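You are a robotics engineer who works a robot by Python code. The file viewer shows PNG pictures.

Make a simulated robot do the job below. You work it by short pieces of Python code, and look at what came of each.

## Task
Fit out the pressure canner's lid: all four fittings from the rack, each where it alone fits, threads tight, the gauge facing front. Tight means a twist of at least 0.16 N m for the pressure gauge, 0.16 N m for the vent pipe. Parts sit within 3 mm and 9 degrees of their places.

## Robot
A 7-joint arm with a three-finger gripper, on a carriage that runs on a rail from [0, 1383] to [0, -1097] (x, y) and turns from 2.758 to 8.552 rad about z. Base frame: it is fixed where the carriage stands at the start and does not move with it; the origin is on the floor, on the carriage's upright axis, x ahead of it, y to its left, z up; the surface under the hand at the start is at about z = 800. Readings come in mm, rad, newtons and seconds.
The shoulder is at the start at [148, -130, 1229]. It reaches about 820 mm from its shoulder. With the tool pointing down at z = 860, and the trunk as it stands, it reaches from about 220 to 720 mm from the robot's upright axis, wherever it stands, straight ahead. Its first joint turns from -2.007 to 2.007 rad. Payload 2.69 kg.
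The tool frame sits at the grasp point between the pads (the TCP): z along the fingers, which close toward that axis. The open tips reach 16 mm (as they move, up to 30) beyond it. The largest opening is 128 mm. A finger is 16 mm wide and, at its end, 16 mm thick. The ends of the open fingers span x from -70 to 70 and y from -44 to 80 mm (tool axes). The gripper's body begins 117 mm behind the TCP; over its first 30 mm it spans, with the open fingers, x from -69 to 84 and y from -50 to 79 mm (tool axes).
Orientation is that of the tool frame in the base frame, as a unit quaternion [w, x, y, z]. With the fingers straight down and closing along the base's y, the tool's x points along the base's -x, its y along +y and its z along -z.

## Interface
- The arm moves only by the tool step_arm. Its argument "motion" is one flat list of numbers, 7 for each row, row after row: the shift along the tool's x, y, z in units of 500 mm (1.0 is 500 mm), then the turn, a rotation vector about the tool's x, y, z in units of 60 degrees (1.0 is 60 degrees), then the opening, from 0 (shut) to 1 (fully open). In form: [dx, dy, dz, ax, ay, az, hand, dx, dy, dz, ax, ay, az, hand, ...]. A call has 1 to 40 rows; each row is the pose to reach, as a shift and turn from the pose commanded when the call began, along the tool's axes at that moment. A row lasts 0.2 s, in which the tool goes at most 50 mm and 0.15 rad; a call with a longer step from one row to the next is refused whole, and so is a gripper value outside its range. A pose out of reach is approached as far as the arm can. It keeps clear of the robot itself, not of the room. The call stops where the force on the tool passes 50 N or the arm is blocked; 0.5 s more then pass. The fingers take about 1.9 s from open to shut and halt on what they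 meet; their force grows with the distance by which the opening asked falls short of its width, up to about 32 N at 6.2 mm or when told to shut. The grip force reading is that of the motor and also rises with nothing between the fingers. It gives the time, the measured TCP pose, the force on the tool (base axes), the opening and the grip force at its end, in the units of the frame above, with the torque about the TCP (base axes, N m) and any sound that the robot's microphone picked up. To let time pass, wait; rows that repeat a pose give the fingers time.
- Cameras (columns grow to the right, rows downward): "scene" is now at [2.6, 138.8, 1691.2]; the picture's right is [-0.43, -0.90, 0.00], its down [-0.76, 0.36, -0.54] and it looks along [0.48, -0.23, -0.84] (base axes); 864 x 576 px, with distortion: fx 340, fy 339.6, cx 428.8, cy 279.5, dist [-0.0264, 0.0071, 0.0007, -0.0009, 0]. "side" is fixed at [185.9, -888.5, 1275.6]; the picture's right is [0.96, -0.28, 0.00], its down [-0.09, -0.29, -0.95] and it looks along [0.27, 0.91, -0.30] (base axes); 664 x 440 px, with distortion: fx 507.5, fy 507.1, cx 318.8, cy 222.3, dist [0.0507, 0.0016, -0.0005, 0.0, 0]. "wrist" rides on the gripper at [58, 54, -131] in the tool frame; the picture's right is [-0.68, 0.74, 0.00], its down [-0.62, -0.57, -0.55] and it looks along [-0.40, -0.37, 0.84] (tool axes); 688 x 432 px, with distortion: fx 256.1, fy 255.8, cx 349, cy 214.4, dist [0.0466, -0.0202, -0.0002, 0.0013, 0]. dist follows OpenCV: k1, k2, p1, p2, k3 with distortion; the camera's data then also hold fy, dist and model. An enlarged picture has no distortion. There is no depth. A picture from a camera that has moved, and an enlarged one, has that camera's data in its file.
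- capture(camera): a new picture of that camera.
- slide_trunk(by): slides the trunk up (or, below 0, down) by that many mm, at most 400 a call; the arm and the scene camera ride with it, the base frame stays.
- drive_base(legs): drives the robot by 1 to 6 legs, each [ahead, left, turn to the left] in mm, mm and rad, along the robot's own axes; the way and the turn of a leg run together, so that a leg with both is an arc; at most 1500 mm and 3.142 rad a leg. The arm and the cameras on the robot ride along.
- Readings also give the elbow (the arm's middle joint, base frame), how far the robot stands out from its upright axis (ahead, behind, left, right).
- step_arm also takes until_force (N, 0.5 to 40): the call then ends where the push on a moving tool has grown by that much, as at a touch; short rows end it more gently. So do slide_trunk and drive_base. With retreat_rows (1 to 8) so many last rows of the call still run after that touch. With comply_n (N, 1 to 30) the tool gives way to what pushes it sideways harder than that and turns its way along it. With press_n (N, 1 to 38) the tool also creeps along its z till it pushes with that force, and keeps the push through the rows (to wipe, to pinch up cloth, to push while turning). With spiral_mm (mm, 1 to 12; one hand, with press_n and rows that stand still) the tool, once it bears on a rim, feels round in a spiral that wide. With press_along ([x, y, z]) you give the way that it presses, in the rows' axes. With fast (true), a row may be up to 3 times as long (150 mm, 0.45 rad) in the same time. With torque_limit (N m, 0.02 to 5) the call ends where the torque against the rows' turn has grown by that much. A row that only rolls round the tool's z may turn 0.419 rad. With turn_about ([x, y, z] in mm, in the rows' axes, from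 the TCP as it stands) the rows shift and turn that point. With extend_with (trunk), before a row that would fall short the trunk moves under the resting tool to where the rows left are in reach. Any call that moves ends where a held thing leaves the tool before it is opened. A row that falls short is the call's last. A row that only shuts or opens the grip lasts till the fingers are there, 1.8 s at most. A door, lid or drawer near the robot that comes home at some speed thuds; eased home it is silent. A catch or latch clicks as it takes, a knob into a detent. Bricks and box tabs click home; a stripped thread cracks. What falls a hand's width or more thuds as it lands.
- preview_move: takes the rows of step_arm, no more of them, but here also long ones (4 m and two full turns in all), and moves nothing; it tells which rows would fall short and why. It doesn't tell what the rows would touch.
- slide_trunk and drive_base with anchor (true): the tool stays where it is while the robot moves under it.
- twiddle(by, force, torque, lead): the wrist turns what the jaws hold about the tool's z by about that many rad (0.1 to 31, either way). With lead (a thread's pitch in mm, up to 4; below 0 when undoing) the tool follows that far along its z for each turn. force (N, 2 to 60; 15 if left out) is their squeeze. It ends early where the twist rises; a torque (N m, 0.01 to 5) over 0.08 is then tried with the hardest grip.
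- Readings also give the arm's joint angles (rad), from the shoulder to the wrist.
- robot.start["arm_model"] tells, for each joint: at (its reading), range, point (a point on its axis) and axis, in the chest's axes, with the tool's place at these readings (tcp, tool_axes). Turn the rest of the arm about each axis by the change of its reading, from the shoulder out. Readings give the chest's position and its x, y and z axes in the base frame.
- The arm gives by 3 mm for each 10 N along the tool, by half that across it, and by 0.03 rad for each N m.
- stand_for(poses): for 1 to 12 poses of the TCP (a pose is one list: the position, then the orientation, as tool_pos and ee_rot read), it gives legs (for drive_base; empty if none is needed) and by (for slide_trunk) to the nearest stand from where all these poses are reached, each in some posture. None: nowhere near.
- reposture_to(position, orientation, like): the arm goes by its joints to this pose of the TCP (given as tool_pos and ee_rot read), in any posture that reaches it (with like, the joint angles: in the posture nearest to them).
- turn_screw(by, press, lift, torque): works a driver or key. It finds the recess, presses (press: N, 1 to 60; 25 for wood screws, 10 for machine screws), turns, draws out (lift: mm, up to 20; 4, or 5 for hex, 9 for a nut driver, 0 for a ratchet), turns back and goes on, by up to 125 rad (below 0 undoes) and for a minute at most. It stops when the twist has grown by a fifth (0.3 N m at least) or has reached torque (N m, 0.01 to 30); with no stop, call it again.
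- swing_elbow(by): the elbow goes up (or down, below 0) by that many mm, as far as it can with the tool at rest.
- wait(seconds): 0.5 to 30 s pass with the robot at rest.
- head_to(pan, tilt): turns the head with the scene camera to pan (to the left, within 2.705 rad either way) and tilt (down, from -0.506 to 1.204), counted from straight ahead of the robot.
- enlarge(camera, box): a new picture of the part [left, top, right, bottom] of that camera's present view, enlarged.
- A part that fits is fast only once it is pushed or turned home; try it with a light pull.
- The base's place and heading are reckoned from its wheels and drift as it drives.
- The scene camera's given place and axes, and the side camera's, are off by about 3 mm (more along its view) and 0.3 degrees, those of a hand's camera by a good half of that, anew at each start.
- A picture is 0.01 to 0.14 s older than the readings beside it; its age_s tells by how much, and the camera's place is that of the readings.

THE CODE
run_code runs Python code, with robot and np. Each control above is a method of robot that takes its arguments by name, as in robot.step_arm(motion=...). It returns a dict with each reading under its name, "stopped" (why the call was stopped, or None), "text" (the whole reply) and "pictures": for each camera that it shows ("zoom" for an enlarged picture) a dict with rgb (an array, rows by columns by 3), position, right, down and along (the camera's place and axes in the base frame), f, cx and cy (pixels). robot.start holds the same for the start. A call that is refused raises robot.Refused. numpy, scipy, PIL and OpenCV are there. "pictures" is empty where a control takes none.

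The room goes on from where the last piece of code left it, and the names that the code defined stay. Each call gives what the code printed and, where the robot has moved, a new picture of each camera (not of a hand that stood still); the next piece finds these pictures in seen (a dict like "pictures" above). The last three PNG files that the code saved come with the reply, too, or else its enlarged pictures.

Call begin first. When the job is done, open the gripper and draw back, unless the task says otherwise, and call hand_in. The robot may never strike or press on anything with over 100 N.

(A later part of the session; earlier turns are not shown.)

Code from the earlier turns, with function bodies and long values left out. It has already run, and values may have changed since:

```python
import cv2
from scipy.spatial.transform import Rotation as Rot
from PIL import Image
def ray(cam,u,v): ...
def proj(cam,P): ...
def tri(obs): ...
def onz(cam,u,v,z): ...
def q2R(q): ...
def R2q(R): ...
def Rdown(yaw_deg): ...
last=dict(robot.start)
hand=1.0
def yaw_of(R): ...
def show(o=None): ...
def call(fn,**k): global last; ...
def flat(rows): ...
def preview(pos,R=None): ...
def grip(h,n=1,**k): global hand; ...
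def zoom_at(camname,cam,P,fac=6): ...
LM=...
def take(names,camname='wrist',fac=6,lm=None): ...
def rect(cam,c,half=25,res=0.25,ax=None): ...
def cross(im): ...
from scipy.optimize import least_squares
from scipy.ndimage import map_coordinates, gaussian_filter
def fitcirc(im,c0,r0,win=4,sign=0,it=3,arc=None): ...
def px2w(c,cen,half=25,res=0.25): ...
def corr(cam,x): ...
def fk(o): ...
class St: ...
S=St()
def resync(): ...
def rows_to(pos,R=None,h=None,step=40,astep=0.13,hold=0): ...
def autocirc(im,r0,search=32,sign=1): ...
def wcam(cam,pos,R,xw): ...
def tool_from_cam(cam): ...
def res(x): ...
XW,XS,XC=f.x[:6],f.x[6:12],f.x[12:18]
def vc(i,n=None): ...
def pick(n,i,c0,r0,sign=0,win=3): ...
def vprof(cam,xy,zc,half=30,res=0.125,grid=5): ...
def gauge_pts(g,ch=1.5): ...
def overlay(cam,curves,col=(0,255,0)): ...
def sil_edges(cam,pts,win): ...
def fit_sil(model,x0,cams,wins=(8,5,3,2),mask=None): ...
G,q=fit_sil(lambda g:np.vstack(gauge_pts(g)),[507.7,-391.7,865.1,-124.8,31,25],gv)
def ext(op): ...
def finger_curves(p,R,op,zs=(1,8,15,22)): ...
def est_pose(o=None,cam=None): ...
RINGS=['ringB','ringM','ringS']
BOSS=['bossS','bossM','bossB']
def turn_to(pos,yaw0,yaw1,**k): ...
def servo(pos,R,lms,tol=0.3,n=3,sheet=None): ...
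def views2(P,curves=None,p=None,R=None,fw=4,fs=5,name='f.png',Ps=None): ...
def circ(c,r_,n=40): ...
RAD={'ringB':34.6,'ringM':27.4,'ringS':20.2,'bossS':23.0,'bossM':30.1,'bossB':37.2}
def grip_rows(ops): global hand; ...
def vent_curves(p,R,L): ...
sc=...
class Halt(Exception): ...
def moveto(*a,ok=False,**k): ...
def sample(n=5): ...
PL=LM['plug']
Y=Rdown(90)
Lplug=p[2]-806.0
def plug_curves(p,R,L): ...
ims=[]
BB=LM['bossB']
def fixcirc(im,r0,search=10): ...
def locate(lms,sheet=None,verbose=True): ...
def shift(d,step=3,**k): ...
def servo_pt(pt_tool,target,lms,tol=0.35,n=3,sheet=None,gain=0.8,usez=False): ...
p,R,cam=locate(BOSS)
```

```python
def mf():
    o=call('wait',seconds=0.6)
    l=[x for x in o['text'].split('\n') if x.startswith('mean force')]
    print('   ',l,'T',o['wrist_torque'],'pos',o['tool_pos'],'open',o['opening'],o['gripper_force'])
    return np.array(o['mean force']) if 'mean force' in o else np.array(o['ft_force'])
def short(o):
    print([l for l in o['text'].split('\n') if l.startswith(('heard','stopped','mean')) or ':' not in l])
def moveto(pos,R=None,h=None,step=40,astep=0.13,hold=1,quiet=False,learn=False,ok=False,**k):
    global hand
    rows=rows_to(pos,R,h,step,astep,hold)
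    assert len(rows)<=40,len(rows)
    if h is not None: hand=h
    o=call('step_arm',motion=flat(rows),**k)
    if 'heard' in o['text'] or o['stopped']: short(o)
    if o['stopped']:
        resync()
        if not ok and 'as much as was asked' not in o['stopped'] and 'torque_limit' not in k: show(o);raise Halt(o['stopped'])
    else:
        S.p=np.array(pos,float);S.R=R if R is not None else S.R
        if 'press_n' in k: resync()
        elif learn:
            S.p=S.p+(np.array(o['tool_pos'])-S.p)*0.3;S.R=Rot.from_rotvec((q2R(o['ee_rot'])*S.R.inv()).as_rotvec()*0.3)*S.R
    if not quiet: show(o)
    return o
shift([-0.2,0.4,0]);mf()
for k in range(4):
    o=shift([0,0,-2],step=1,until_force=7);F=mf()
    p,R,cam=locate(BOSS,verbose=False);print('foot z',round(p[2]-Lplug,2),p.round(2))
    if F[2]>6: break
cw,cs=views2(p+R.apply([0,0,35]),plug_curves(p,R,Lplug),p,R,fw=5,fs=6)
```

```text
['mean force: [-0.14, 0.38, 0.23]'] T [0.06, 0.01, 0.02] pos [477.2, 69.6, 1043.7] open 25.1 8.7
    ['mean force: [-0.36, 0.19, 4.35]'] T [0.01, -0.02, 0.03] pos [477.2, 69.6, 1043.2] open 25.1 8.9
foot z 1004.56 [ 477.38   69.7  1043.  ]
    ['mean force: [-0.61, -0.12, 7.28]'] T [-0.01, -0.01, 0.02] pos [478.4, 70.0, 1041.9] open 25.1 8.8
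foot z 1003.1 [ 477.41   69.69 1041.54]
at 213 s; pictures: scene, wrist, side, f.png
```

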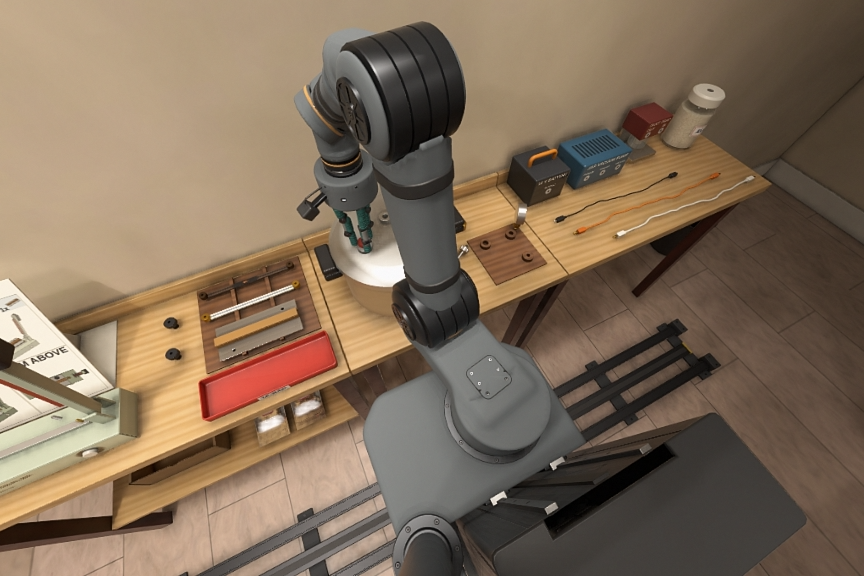

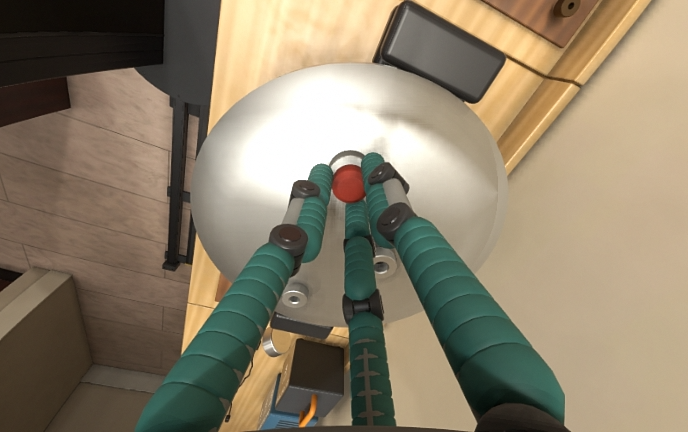

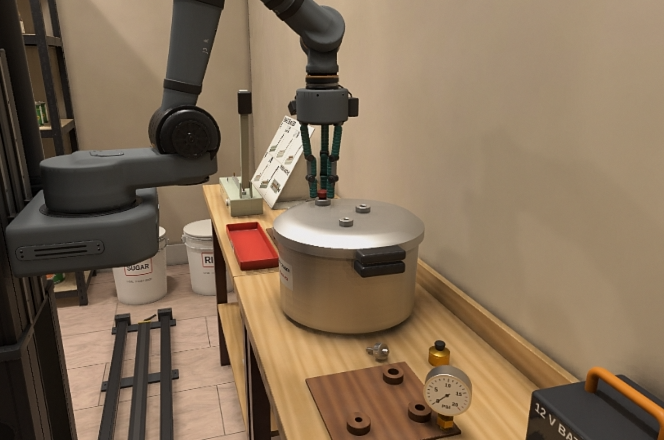

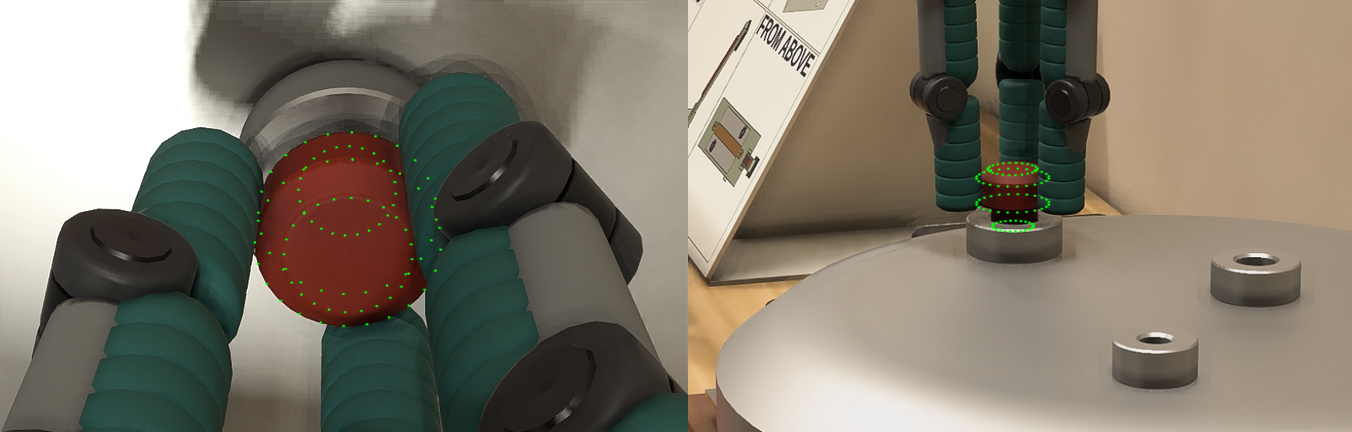

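```python
for k in range(7):
    o=shift([0,0,-1.6],step=0.8);F=mf()
    p,R,cam=locate(BOSS,verbose=False);print('foot z',round(p[2]-Lplug,2),p.round(2))
    if F[2]>20: break
cw,cs=views2(p+R.apply([0,0,35]),plug_curves(p,R,Lplug),p,R,fw=5,fs=6)
```

```text
['mean force: [-0.82, 0.34, 9.23]'] T [-0.02, 0.0, -0.02] pos [477.2, 70.0, 1040.9] open 25.1 9.1
foot z 1002.89 [ 477.35   69.9  1041.33]
    ['mean force: [-0.45, 0.33, 11.68]'] T [-0.02, -0.01, -0.03] pos [477.4, 69.4, 1040.3] open 25.1 9.2
foot z 1002.06 [ 477.34   69.69 1040.5 ]
    ['mean force: [-0.04, 0.35, 9.83]'] T [0.0, -0.02, 0.04] pos [478.8, 69.2, 1037.7] open 25.1 9.2
foot z 998.8 [ 477.65   69.32 1037.25]
    ['mean force: [-0.49, 0.42, 10.86]'] T [0.02, -0.01, 0.01] pos [478.1, 69.1, 1035.8] open 25.1 8.4
foot z 997.94 [ 477.42   69.71 1036.39]
    ['mean force: [-0.01, 0.42, 13.42]'] T [0.06, 0.0, 0.01] pos [478.1, 69.1, 1035.7] open 25.1 9.3
foot z 997.74 [ 477.52   69.61 1036.18]
    ['mean force: [-0.43, 0.3, 18.84]'] T [0.05, 0.11, 0.03] pos [478.1, 69.1, 1035.7] open 25.1 8.9
foot z 997.87 [ 477.43   69.92 1036.32]
    ['mean force: [-0.19, -0.05, 21.62]'] T [0.02, 0.16, 0.0] pos [478.1, 69.1, 1035.7] open 25.1 8.8
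foot z 997.77 [ 477.47   69.78 1036.21]
at 222 s; pictures: scene, wrist, side, f.png
```

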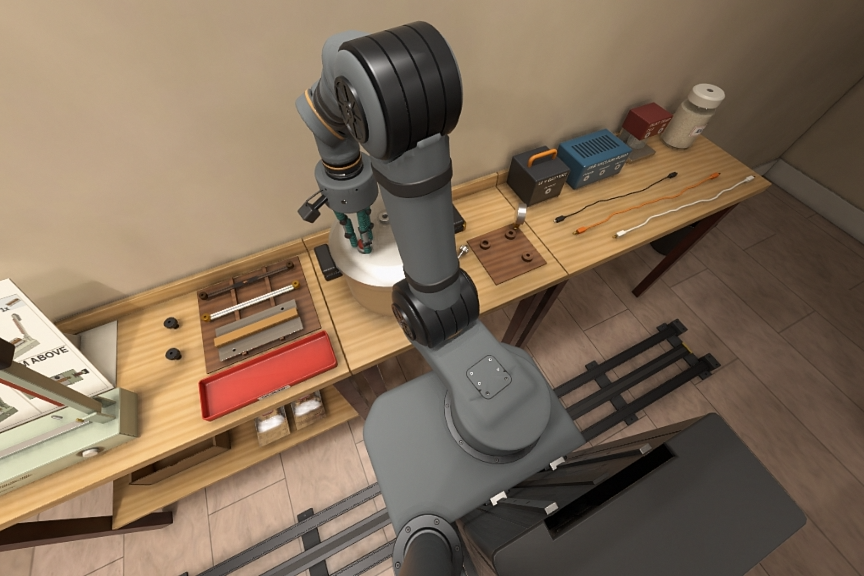

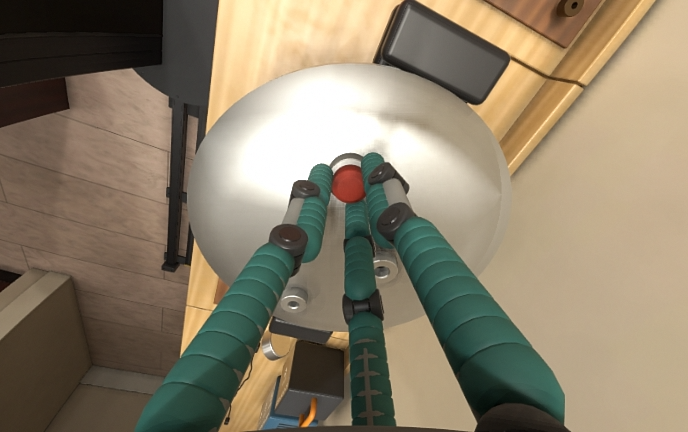

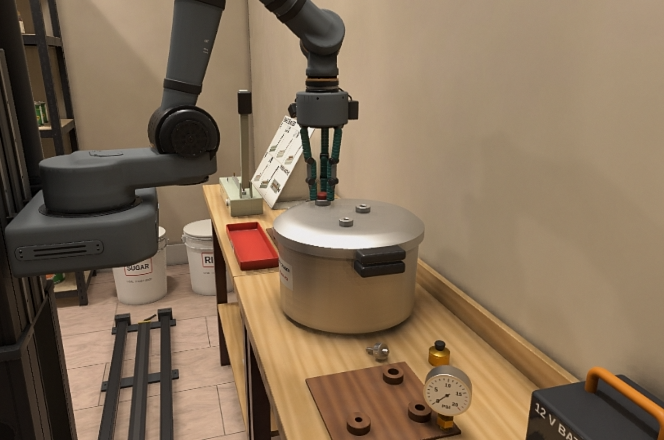

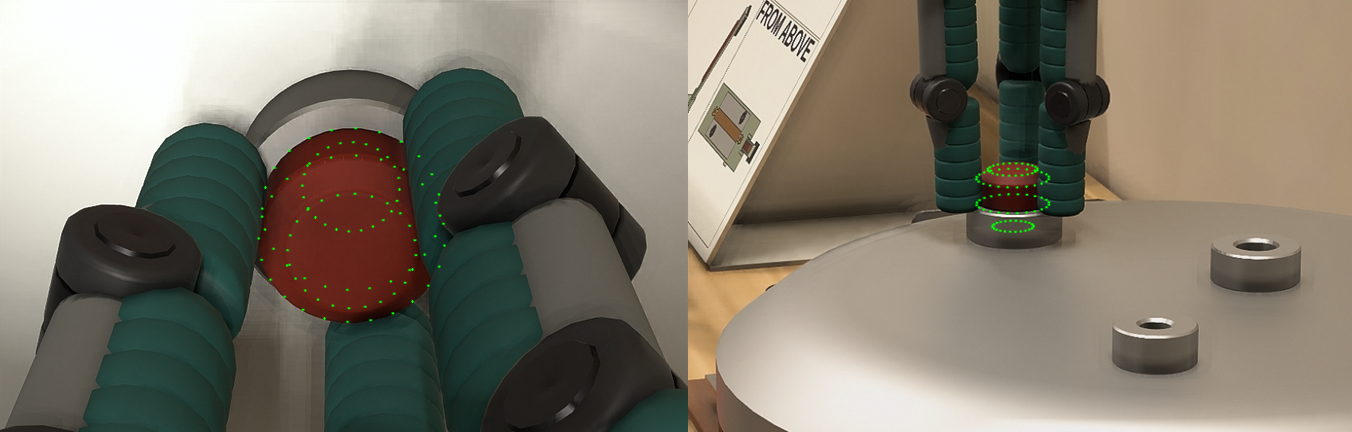

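```python
for k in range(8):
    o=shift([0,0,2.0 if k<2 else 1.0],step=1);F=mf()
    if F[2]<-2.5: break
p,R,cam=locate(BOSS,verbose=False);print('foot z',round(p[2]-Lplug,2))
shift([0,0,-1.2]);mf()
grip_rows([30,36,40,40]);resync()
moveto([BB[0],BB[1],1058],Rdown(-25),step=6,quiet=True)
grip_rows([25,10,4,4,4])
moveto([BB[0],BB[1],1042],Rdown(-25),step=2,until_force=5);mf()
shift([0,0,-4.5],step=1);mf();p,R,cam=locate(BOSS);print('tips z',p[2]-ext(4))
moveto([BB[0],BB[1],1090],Rdown(-25),step=8,quiet=True)
call('wait',seconds=0.5)
sc=robot.capture(camera='side')['pictures']['side'];cs=corr(zoom_at('side',sc,BB,6),XS)
Image.fromarray(vprof(cs,BB[:2],1010,half=30,res=0.1)).save('f.png')
```

```text
['mean force: [0.13, 0.49, 15.97]'] T [0.03, 0.15, 0.01] pos [478.2, 69.1, 1035.7] open 25.1 9.2
    ['mean force: [0.32, 0.43, 10.8]'] T [0.01, 0.1, -0.01] pos [478.2, 69.1, 1035.7] open 25.1 9.4
    ['mean force: [-0.12, 0.78, 10.55]'] T [0.01, 0.11, -0.01] pos [478.2, 69.1, 1035.7] open 25.1 8.7
    ['mean force: [0.22, 0.44, 8.11]'] T [0.03, 0.12, 0.0] pos [478.2, 69.1, 1035.7] open 25.1 8.4
    ['mean force: [0.19, 0.2, 5.66]'] T [0.01, 0.09, 0.06] pos [478.2, 69.1, 1035.7] open 25.1 9.0
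    ['mean force: [0.18, 0.85, 3.01]'] T [0.01, 0.04, 0.01] pos [478.3, 69.1, 1035.7] open 25.1 9.4
    ['mean force: [0.34, 0.09, 0.13]'] T [0.03, 0.01, 0.01] pos [478.3, 69.1, 1035.7] open 25.1 8.6
    ['mean force: [-0.21, 0.05, -6.2]'] T [0.02, -0.02, 0.01] pos [478.3, 69.1, 1035.7] open 25.1 9.1
foot z 997.63
    ['mean force: [0.75, 1.76, -0.25]'] T [0.08, 0.03, 0.0] pos [478.2, 69.1, 1035.7] open 25.1 9.4
t 233.9 pos [478.1, 68.9, 1036.7] yaw -25.0 zax [ 0.003 -0.007 -1.   ] F [0.1, 0.1, 0.2] T [0.01, -0.01, -0.03] open 39.4 gf 0.0 J [-0.182, 0.023, 0.093, 2.15, -0.29, 1.049, 0.321] stop None
t 236.9 pos [477.6, 69.8, 1057.2] yaw -25.2 zax [ 0.001  0.004 -1.   ] F [0.0, 0.3, -0.4] T [0.01, 0.02, 0.01] open 4.7 gf 0.1 J [-0.171, 0.014, 0.058, 2.098, -0.309, 1.155, 0.281] stop None
["stopped in row 9: the force on the tool changed by as much as was asked; the commanded pose now lies on the row's line, as far along as the tool got"]
t 239.1 pos [477.8, 70.0, 1046.4] yaw -25.2 zax [ 0.001  0.004 -1.   ] F [0.9, -0.4, 0.8] T [-0.02, -0.02, 0.01] open 4.7 gf 0.0 J [-0.175, 0.017, 0.077, 2.124, -0.291, 1.1, 0.297] stop stopped in row 9: the force on the tool changed by as much as was asked; the commanded pose now lies on the row's line, as far along as the tool got
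    ['mean force: [-0.31, -0.38, 0.45]'] T [-0.01, 0.01, -0.04] pos [478.1, 70.1, 1046.4] open 4.7 0.0
    ['mean force: [-0.34, -0.26, 9.73]'] T [-0.01, 0.02, 0.03] pos [477.8, 69.9, 1045.9] open 2.5 29.3
locate [] pos [ 476.99   70.01 1045.75] yaw -25.23 zax [ 0.0072  0.0038 -1.    ] corr [0. 0. 0. 0. 0. 0.] 
tips z 1018.5720483248151
['stopped in row 3: the held thing left the tool; the commanded pose is now the measured one']
t 242.8 pos [478.0, 70.3, 1051.4] yaw -25.3 zax [ 0.003  0.005 -1.   ] F [0.3, 0.5, 0.4] T [-0.02, 0.04, -0.01] open 4.1 gf 0.0 J [-0.173, 0.016, 0.065, 2.112, -0.3, 1.126, 0.29] stop stopped in row 3: the held thing left the tool; the commanded pose is now the measured one
Traceback (most recent call last):
  File "code33", line 12, in <module>
    moveto([BB[0],BB[1],1090],Rdown(-25),step=8,quiet=True)
    ~~~~~~^^^^^^^^^^^^^^^^^^^^^^^^^^^^^^^^^^^^^^^^^^^^^^^^^
  File "code31", line 18, in moveto
    if not ok and 'as much as was asked' not in o['stopped'] and 'torque_limit' not in k: show(o);raise Halt(o['stopped'])
                                                                                                  ^^^^^^^^^^^^^^^^^^^^^^^^
Halt: stopped in row 3: the held thing left the tool; the commanded pose is now the measured one
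at 243 s; pictures: scene, wrist, side, 636_zoom.png, 637_zoom.png, 638_zoom.png
```

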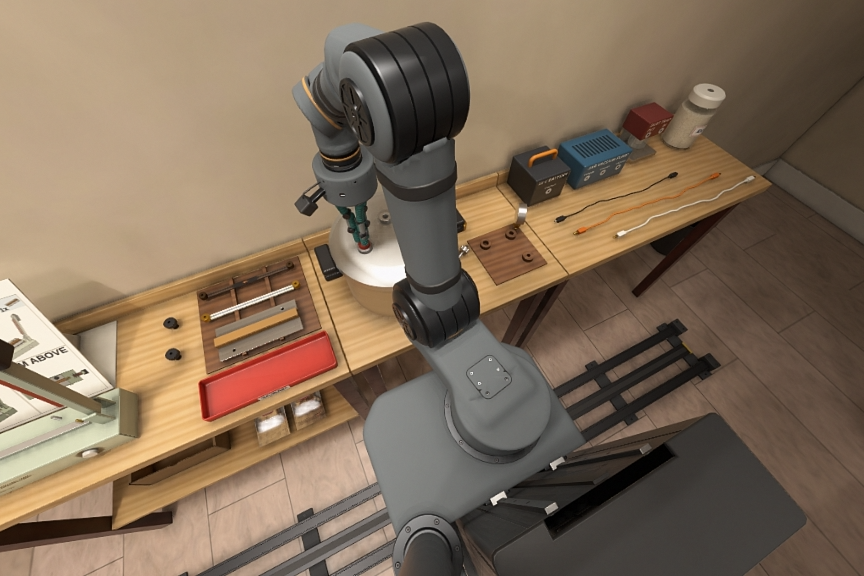

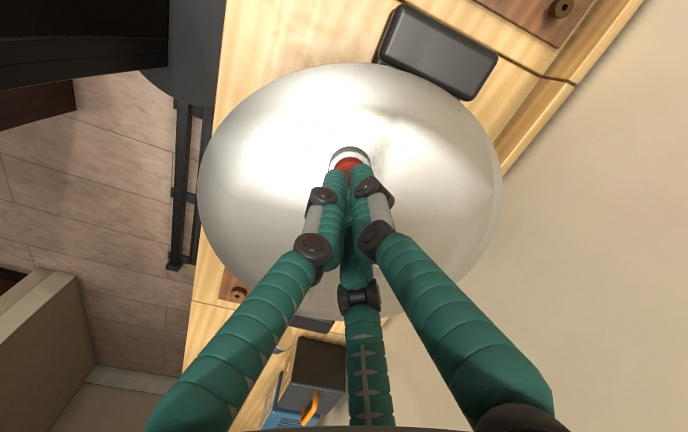

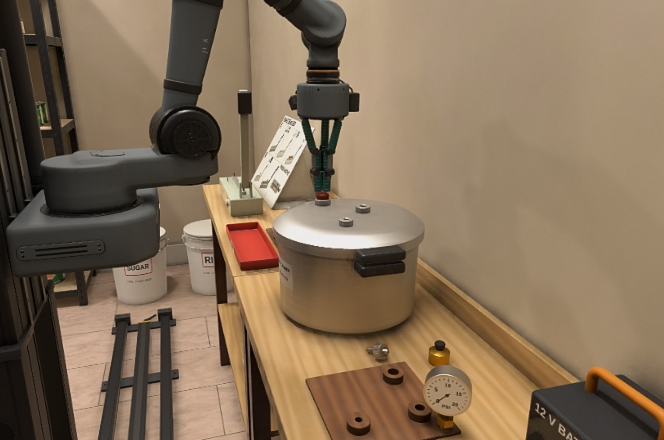

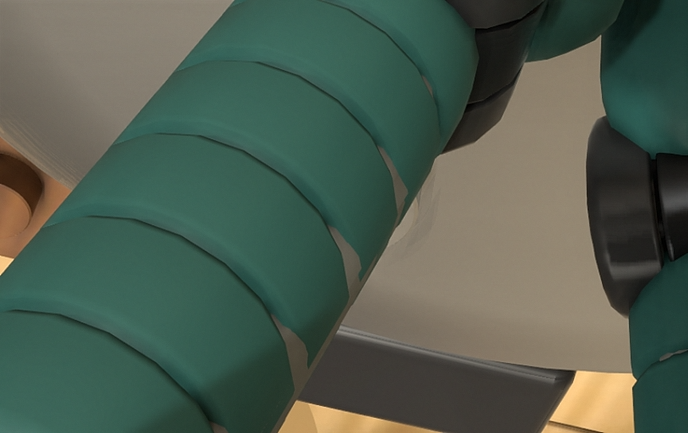

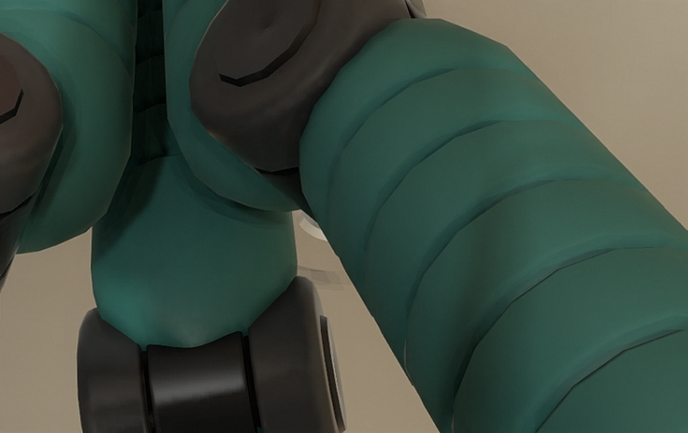

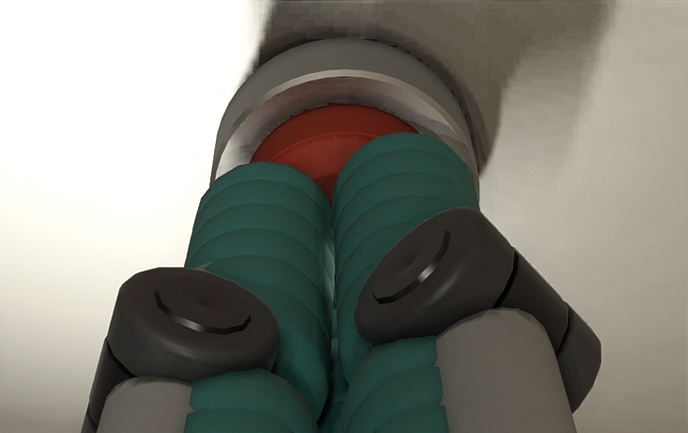

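```python
moveto([BB[0],BB[1],1095],Rdown(-25),step=10,quiet=True,h=62/128)
call('wait',seconds=0.5)
sc=robot.capture(camera='side')['pictures']['side'];cs=corr(zoom_at('side',sc,BB,6),XS)
Image.fromarray(vprof(cs,BB[:2],1010,half=25,res=0.125)).save('g.png')
YG=Rdown(G[3]+90);OFF=6.67
gp=np.array([G[0],G[1],0])-YG.apply([0,OFF,0]);print(gp,yaw_of(YG))
moveto([gp[0],gp[1],1095],YG,quiet=True,learn=True)
moveto([gp[0],gp[1],945],YG,step=25,learn=True)
p,R,cam=servo_pt([0,OFF,40],[G[0],G[1],0],RINGS,sheet='h.png',n=2,tol=0.6)
cw,cs=views2([G[0],G[1],875],gauge_pts(G),p,R,fw=3,fs=3)
```

```text
tan elev 0.265
[ 503.47249537 -397.61408214    0.        ] -34.782895480975085
t 249.8 pos [504.1, -398.9, 946.2] yaw -34.8 zax [ 0.001  0.002 -1.   ] F [-0.8, -0.7, 0.3] T [0.01, 0.0, -0.02] open 61.7 gf 0.1 J [0.576, 0.215, 0.791, 1.379, -0.307, 1.14, -0.494] stop None
locate [('ringM', np.float64(0.96)), ('ringS', np.float64(0.97))] pos [ 502.81 -397.9   946.43] yaw -34.79 zax [ 0.002   0.0014 -1.    ] corr [-0.9  0.1 -0.2  0.1  0.7  1.1] res 0.5
  point err [0.58 0.23 0.  ]
locate [('ringM', np.float64(0.95)), ('ringS', np.float64(0.97))] pos [ 502.75 -397.89  946.38] yaw -34.77 zax [ 0.002   0.0014 -1.    ] corr [-0.9  0.1 -0.2  0.1  0.6  1.4] res 0.7
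  point err [0.64 0.22 0.  ]
locate [('ringM', np.float64(0.95)), ('ringS', np.float64(0.97))] pos [ 503.71 -398.12  945.44] yaw -34.76 zax [ 0.0016 -0.0001 -1.    ] corr [-0.7 -0.  -0.1 -0.1  0.6  0.6] res 0.3
  point err [-0.3   0.51  0.  ]
at 253 s; pictures: scene, wrist, side, g.png, h.png, f.png
```

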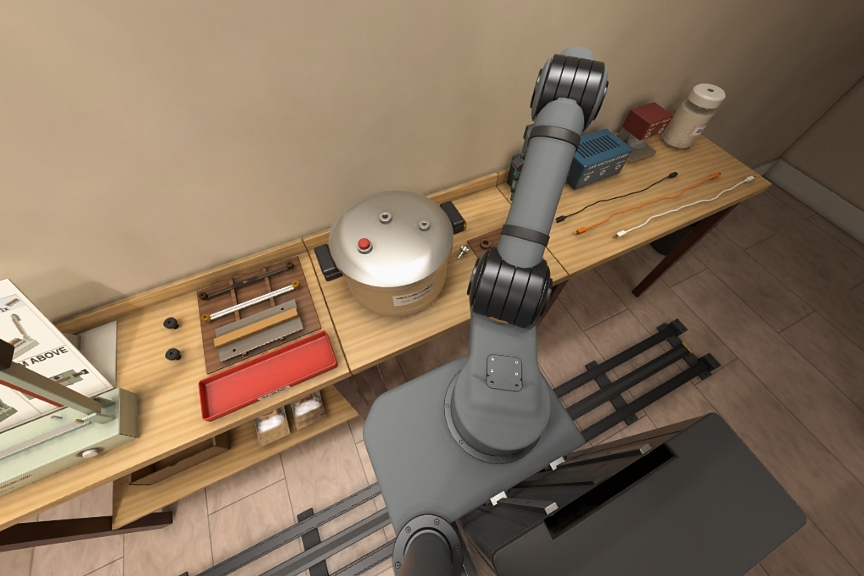

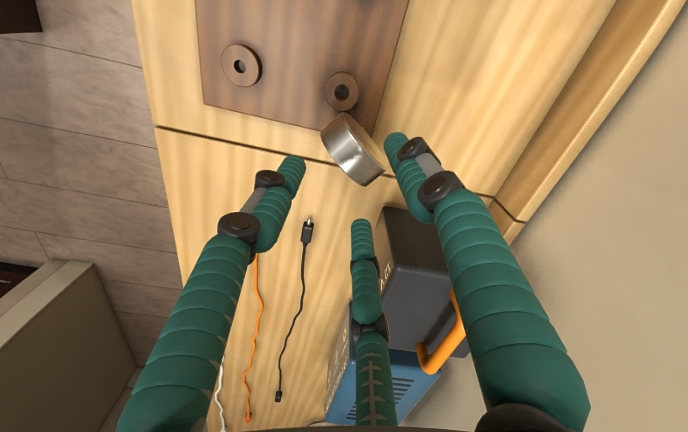

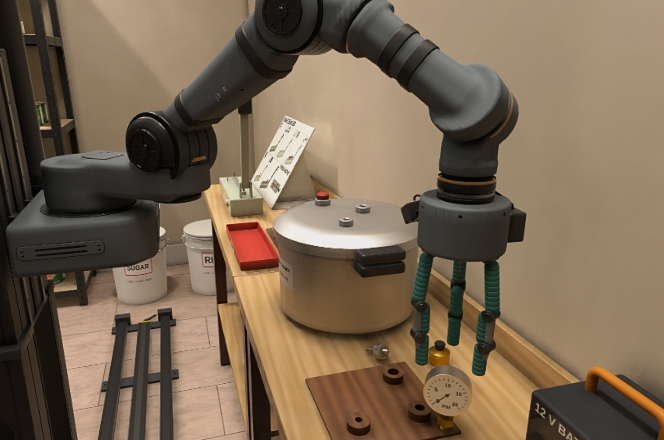

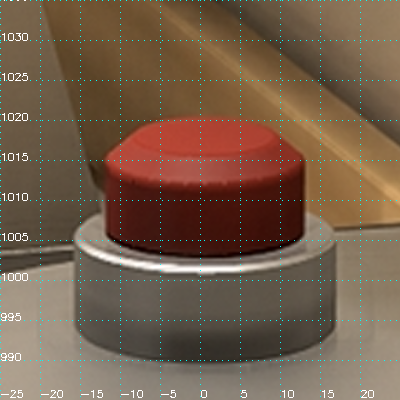

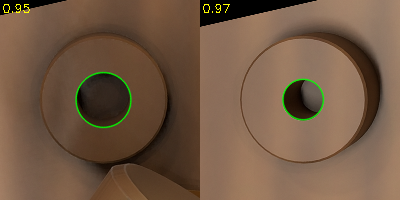

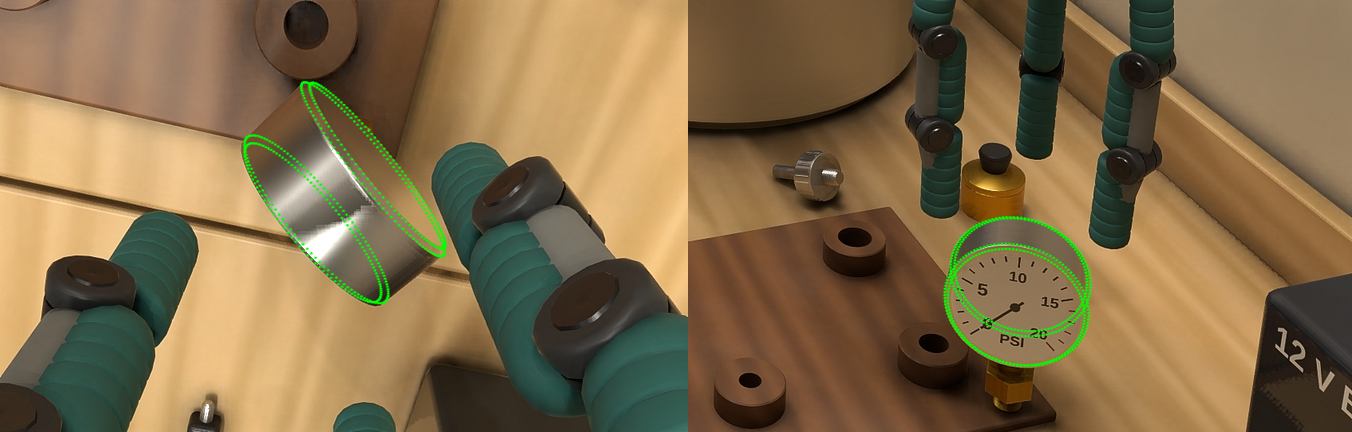

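```python
shift([-0.2,0.3,876-p[2]],step=7,until_force=3)
p,R,cam=servo_pt([0,OFF,10],[G[0],G[1],0],RINGS,sheet='h.png',n=3,tol=0.45)
print('in tool',R.inv().apply(np.array(G[:3])-p))
cw,cs=views2([G[0],G[1],870],gauge_pts(G),p,R,fw=2.5,fs=3)
```

```text
locate [('ringM', np.float64(0.94)), ('ringS', np.float64(0.98))] pos [ 502.71 -397.85  875.12] yaw -34.79 zax [ 0.0018  0.0012 -1.    ] corr [0.5 0.3 0.3 0.2 0.1 0. ] res 0.5
  point err [0.74 0.22 0.  ]
locate [('ringM', np.float64(0.92)), ('ringS', np.float64(0.98))] pos [ 503.52 -398.37  874.95] yaw -34.81 zax [ 0.0018  0.0014 -1.    ] corr [-0.   0.4  1.2  0.4  0.7 -0.2] res 0.7
  point err [-0.07  0.74  0.  ]
locate [('ringM', np.float64(0.91)), ('ringS', np.float64(0.98))] pos [ 504.01 -397.36  875.2 ] yaw -34.78 zax [ 0.0025  0.0013 -1.    ] corr [-0.1 -0.8  0.2 -0.2  0.3  0.7] res 0.3
  point err [-0.56 -0.26  0.  ]
locate [('ringM', np.float64(0.93)), ('ringS', np.float64(0.98))] pos [ 503.14 -396.82  875.36] yaw -34.76 zax [ 0.0027  0.0007 -1.    ] corr [ 0.1  0.1 -0.1  0.   0.   0.8] res 0.5
  point err [ 0.31 -0.8   0.  ]
in tool [-0.711636    6.18416672 10.38478952]
at 260 s; pictures: scene, wrist, side, h.png, f.png
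```

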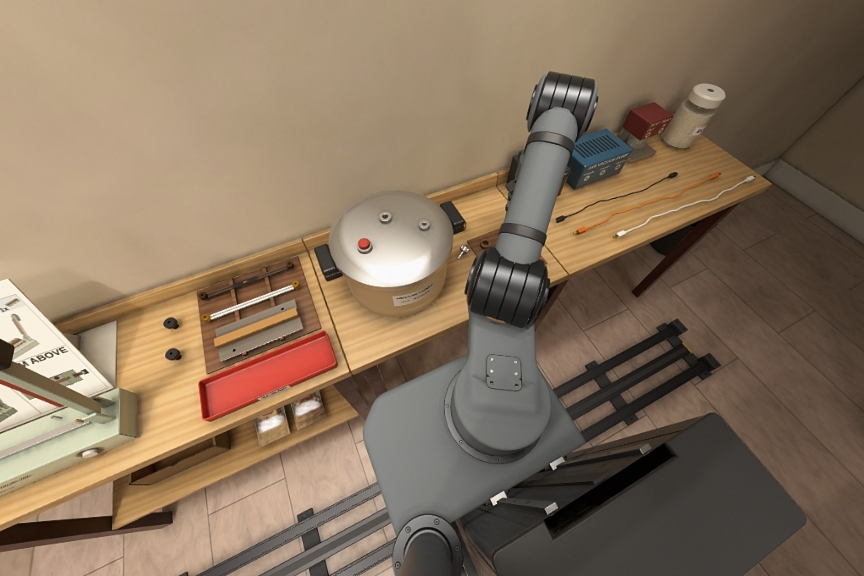

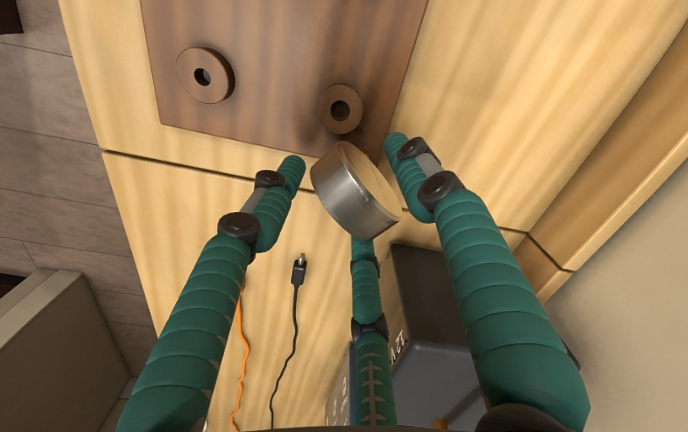

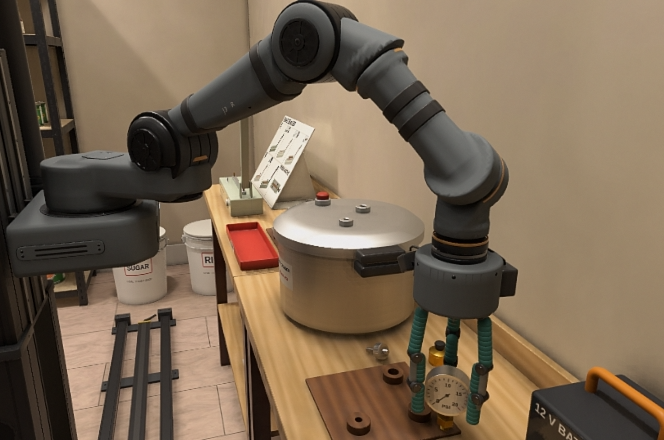

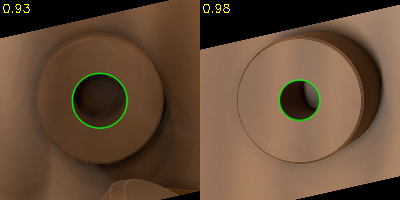

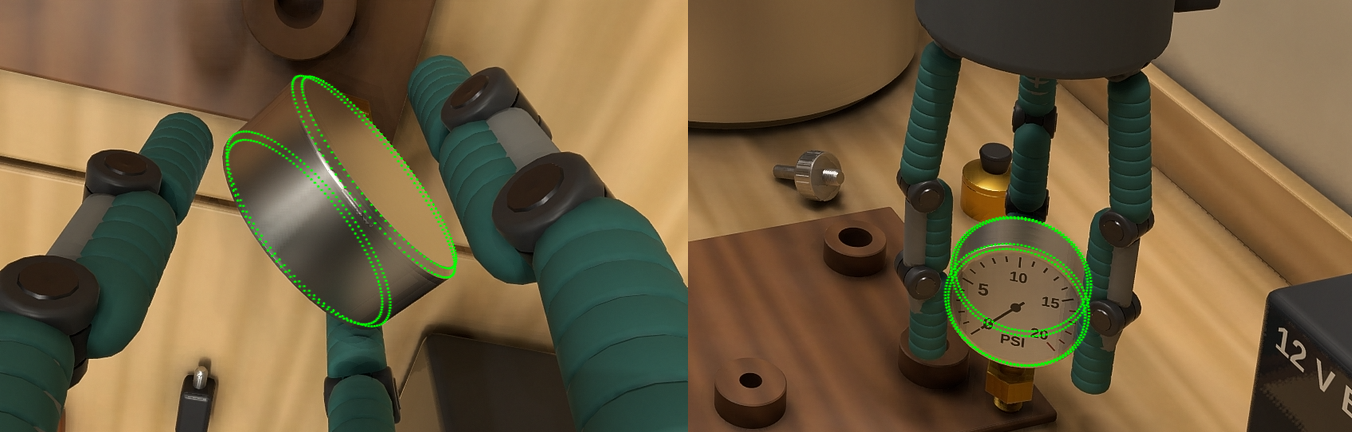

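```python
grip_rows([55,49,45,42,40,38.5,37,35.5,34.3,34.3,34.3]);mf();mf()
p,R,cam=locate(RINGS)
cw,cs=views2([G[0],G[1],870],gauge_pts(G),p,R,fw=2.5,fs=3)
```

```text
t 262.7 pos [503.8, -397.1, 875.4] yaw -34.8 zax [ 0.003  0.001 -1.   ] F [-0.1, 0.8, 0.2] T [0.0, 0.03, 0.02] open 36.9 gf 11.6 J [0.553, 0.243, 0.932, 1.421, -0.239, 0.918, -0.433] stop None
    ['mean force: [-0.18, 0.31, 0.1]'] T [0.05, 0.0, 0.01] pos [503.7, -397.1, 875.4] open 36.9 11.8
    ['mean force: [-0.58, -0.5, 0.18]'] T [0.02, -0.03, -0.02] pos [503.7, -397.1, 875.4] open 36.9 11.6
locate [('ringM', np.float64(0.93)), ('ringS', np.float64(0.98))] pos [ 503.18 -396.85  875.25] yaw -34.77 zax [ 0.0029  0.0008 -1.    ] corr [ 0.1  0.1 -0.2 -0.  -0.1  0.8] res 0.5
at 264 s; pictures: scene, wrist, side, f.png
```

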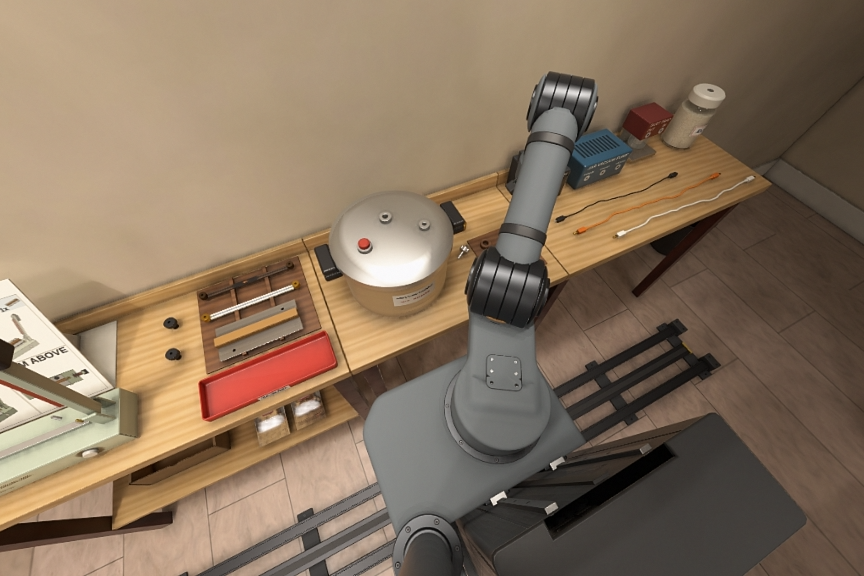

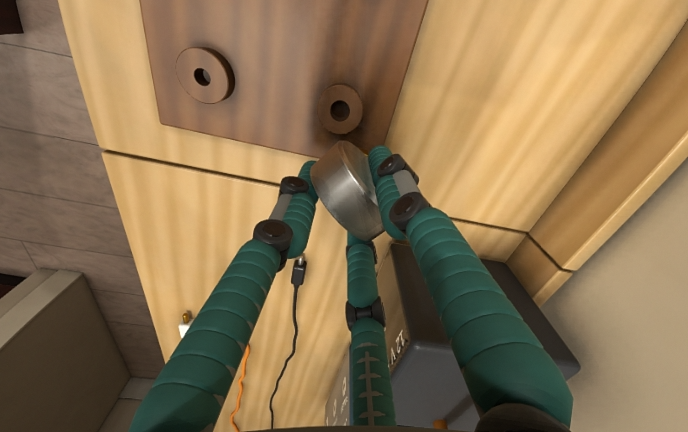

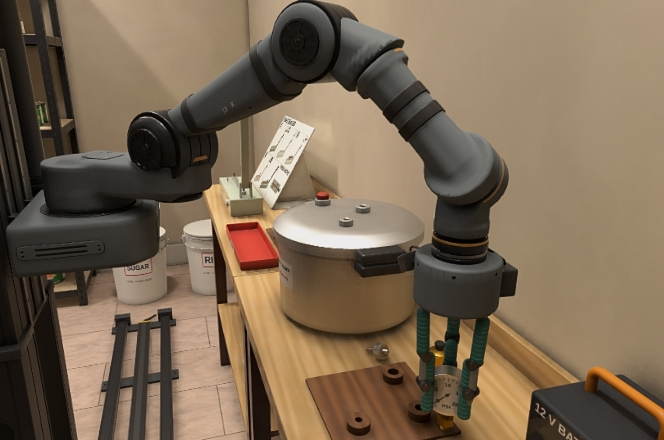

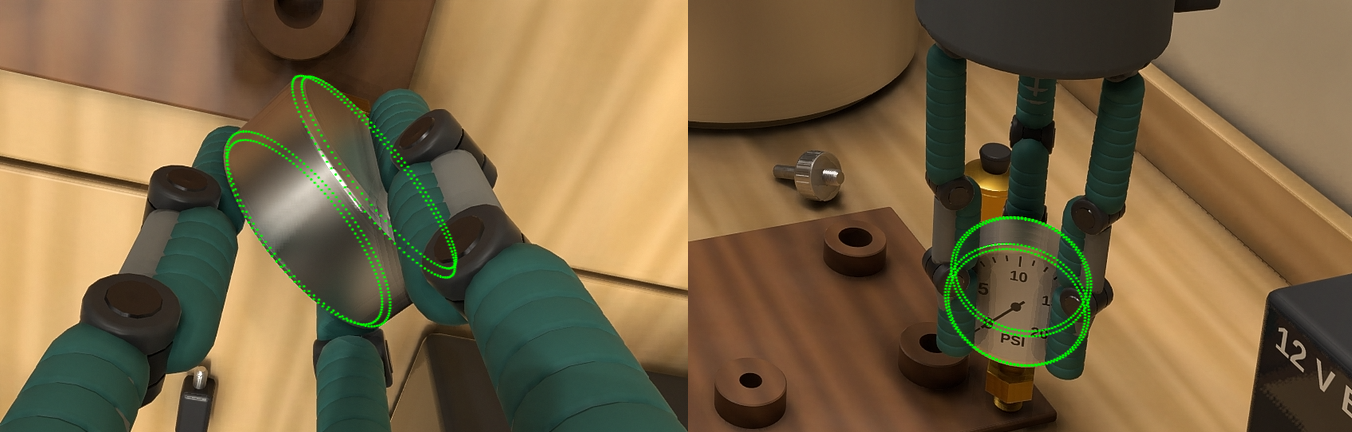

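```python
GT=R.inv().apply(np.array([G[0],G[1],806.0])-p);GT[1]=36.9/2-12+0.2;print('foot in tool',GT)
def gauge_curves(p,R,GT):
    out=[p+R.apply(circ(GT,5.2,20)),p+R.apply(circ(GT-[0,0,9],6,20))]
    th=np.linspace(0,2*np.pi,80,endpoint=False)
    for s in [-10.5,10.5]:
        out.append(p+R.apply(GT+np.c_[30*np.cos(th),0*th+s,-59+30*np.sin(th)]))
    return out
shift([0,0,8],step=2)
ims=[]
for k in range(2):
    call('wait',seconds=0.6 if k==0 else 5);mf();p,R,cam=locate(RINGS)
    views2(p+R.apply([0,0,30]),gauge_curves(p,R,GT),p,R,fw=3,fs=4,name='f.png');ims.append(np.array(Image.open('f.png')))
Image.fromarray(np.vstack(ims)).save('f.png')
```

```text
foot in tool [-0.54560111  6.65       69.26628026]
    ['mean force: [-0.2, -0.18, -1.1]'] T [0.02, 0.0, -0.02] pos [504.0, -396.7, 884.2] open 36.9 11.7
locate [('ringM', np.float64(0.93)), ('ringS', np.float64(0.98))] pos [ 503.8  -396.5   883.59] yaw -34.79 zax [ 0.0017  0.0011 -1.    ] corr [-0.   0.3 -0.2  0.1  0.   1.2] res 0.7
    ['mean force: [0.0, -0.01, -1.56]'] T [-0.05, 0.0, -0.02] pos [504.0, -396.7, 884.2] open 36.9 11.7
locate [('ringM', np.float64(0.94)), ('ringS', np.float64(0.98))] pos [ 503.79 -396.52  883.59] yaw -34.80 zax [ 0.0017  0.0012 -1.    ] corr [-0.   0.3 -0.2  0.1  0.   1. ] res 0.7
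at 272 s; pictures: scene, wrist, side, f.png
```

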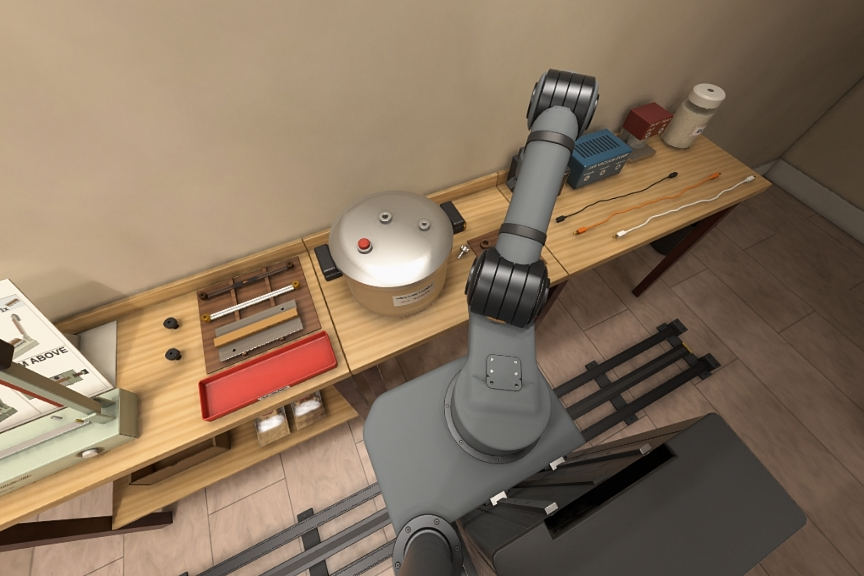

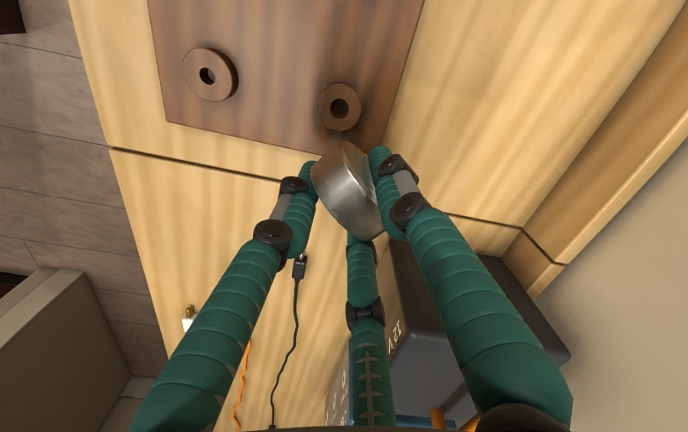

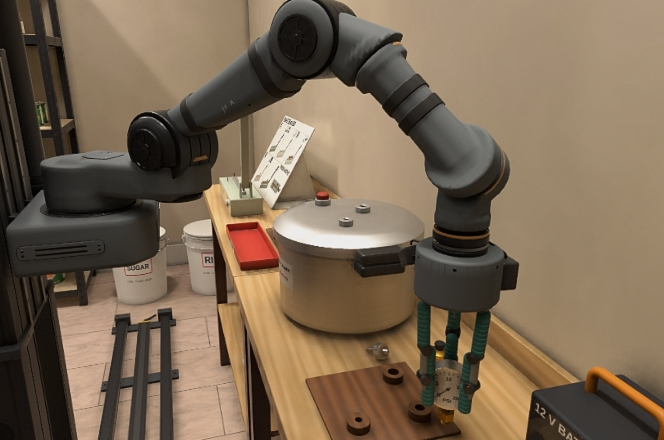

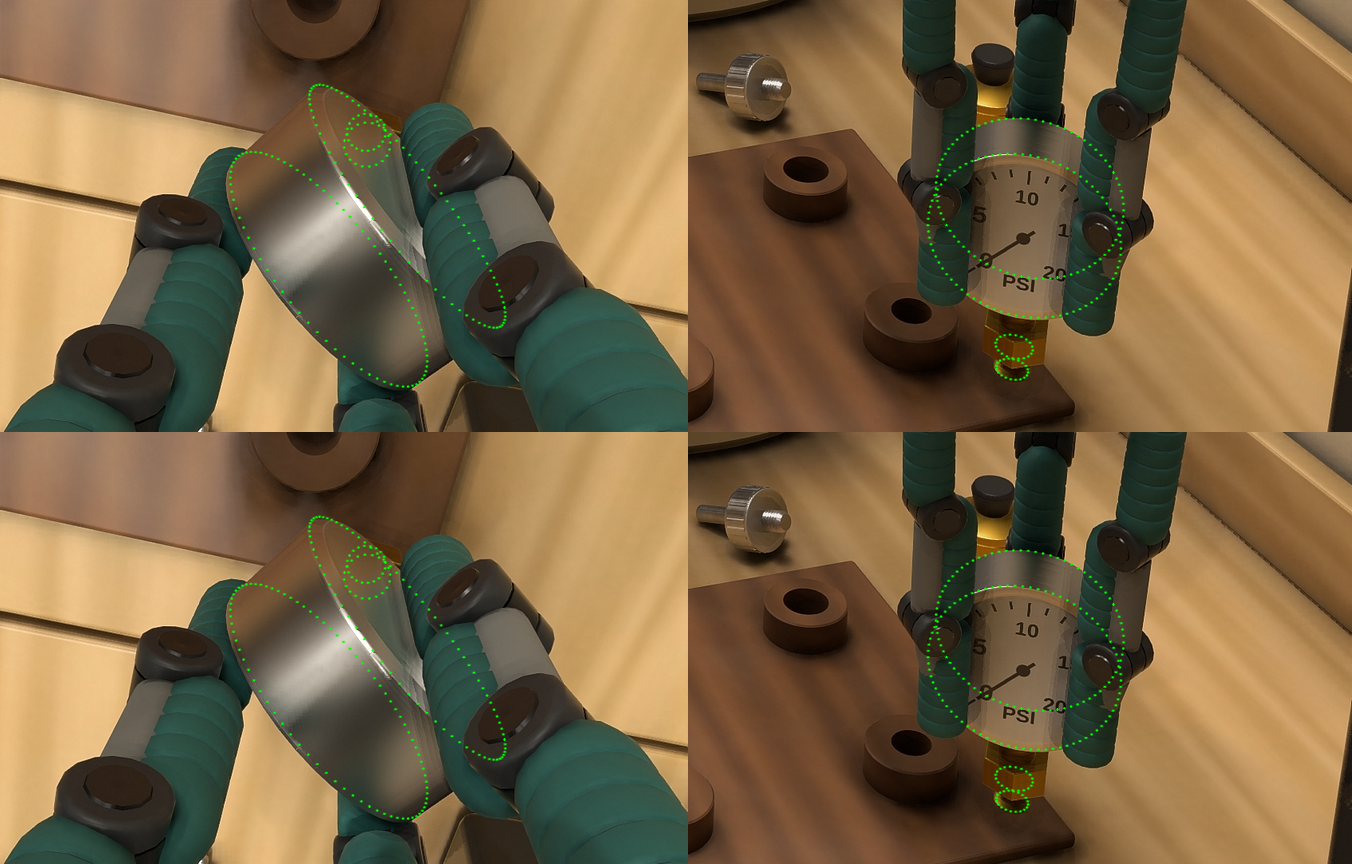

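```python
BM=LM['bossM']
moveto([503,-397,1000],YG,step=18,quiet=True)
moveto([503,-300,1120],YG,step=18,quiet=True);show()
def over(yaw,z): 
    R=Rdown(yaw);t=np.array([BM[0],BM[1],0])-R.apply([GT[0],GT[1],0]);return [t[0],t[1],z],R
moveto(*over(0,1120),step=18,quiet=True,learn=True)
ims=[];PR=[]
for yaw in [60,150]:
    moveto(*over(yaw,1086),step=8,astep=0.1,quiet=True,learn=True);call('wait',seconds=0.6);show()
    p,R,cam=locate(['bossS','bossM'],'h.png');PR.append((p,R))
    sc=robot.capture(camera='side')['pictures']['side'];cs=corr(zoom_at('side',sc,BM+[0,0,20],6),XS)
    ft=p+R.apply(GT);print('foot',ft)
    ims.append(vprof(cs,ft[:2],1020,half=25,res=0.08))
Image.fromarray(np.hstack(ims)).save('f.png')
```

```text
t 276.3 pos [502.8, -299.5, 1120.3] yaw -34.7 zax [ 0.001  0.002 -1.   ] F [0.0, -0.5, -1.3] T [0.0, 0.01, -0.03] open 36.9 gf 11.6 J [0.506, 0.129, 0.393, 1.342, -0.511, 1.688, -0.541] stop None
t 283.5 pos [543.3, -6.3, 1085.4] yaw 59.7 zax [ 0.003 -0.005 -1.   ] F [0.1, -0.2, -0.8] T [0.04, -0.01, -0.03] open 36.9 gf 11.5 J [0.213, -0.298, 0.236, 1.73, -0.401, 1.391, -1.349] stop None
locate [('bossS', np.float64(1.0)), ('bossM', np.float64(0.28))] pos [ 542.28   -6.24 1084.95] yaw 59.70 zax [ 0.003  -0.0059 -1.    ] corr [-0.4 -0.3  0.  -0.2  0.3 -0.2] res 0.2
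foot [ 537.01896848   -2.82595264 1015.64193326]
tan elev 0.268
t 287.9 pos [541.6, 3.4, 1085.4] yaw 150.1 zax [-0.001 -0.004 -1.   ] F [-0.2, -0.6, -1.1] T [-0.01, -0.02, -0.01] open 36.9 gf 11.8 J [0.377, -0.56, 0.272, 1.674, -0.407, 1.415, -2.84] stop None
locate [('bossS', np.float64(1.0)), ('bossM', np.float64(0.34))] pos [ 541.39    3.9  1085.91] yaw 150.13 zax [-0.0009 -0.0031 -1.    ] corr [ 0.1  0.2  0.   0.2 -0.2  0.5] res 0.8
foot [ 537.54475846   -1.80693461 1016.66093725]
tan elev 0.268
at 288 s; pictures: scene, wrist, side, h.png, f.png
```

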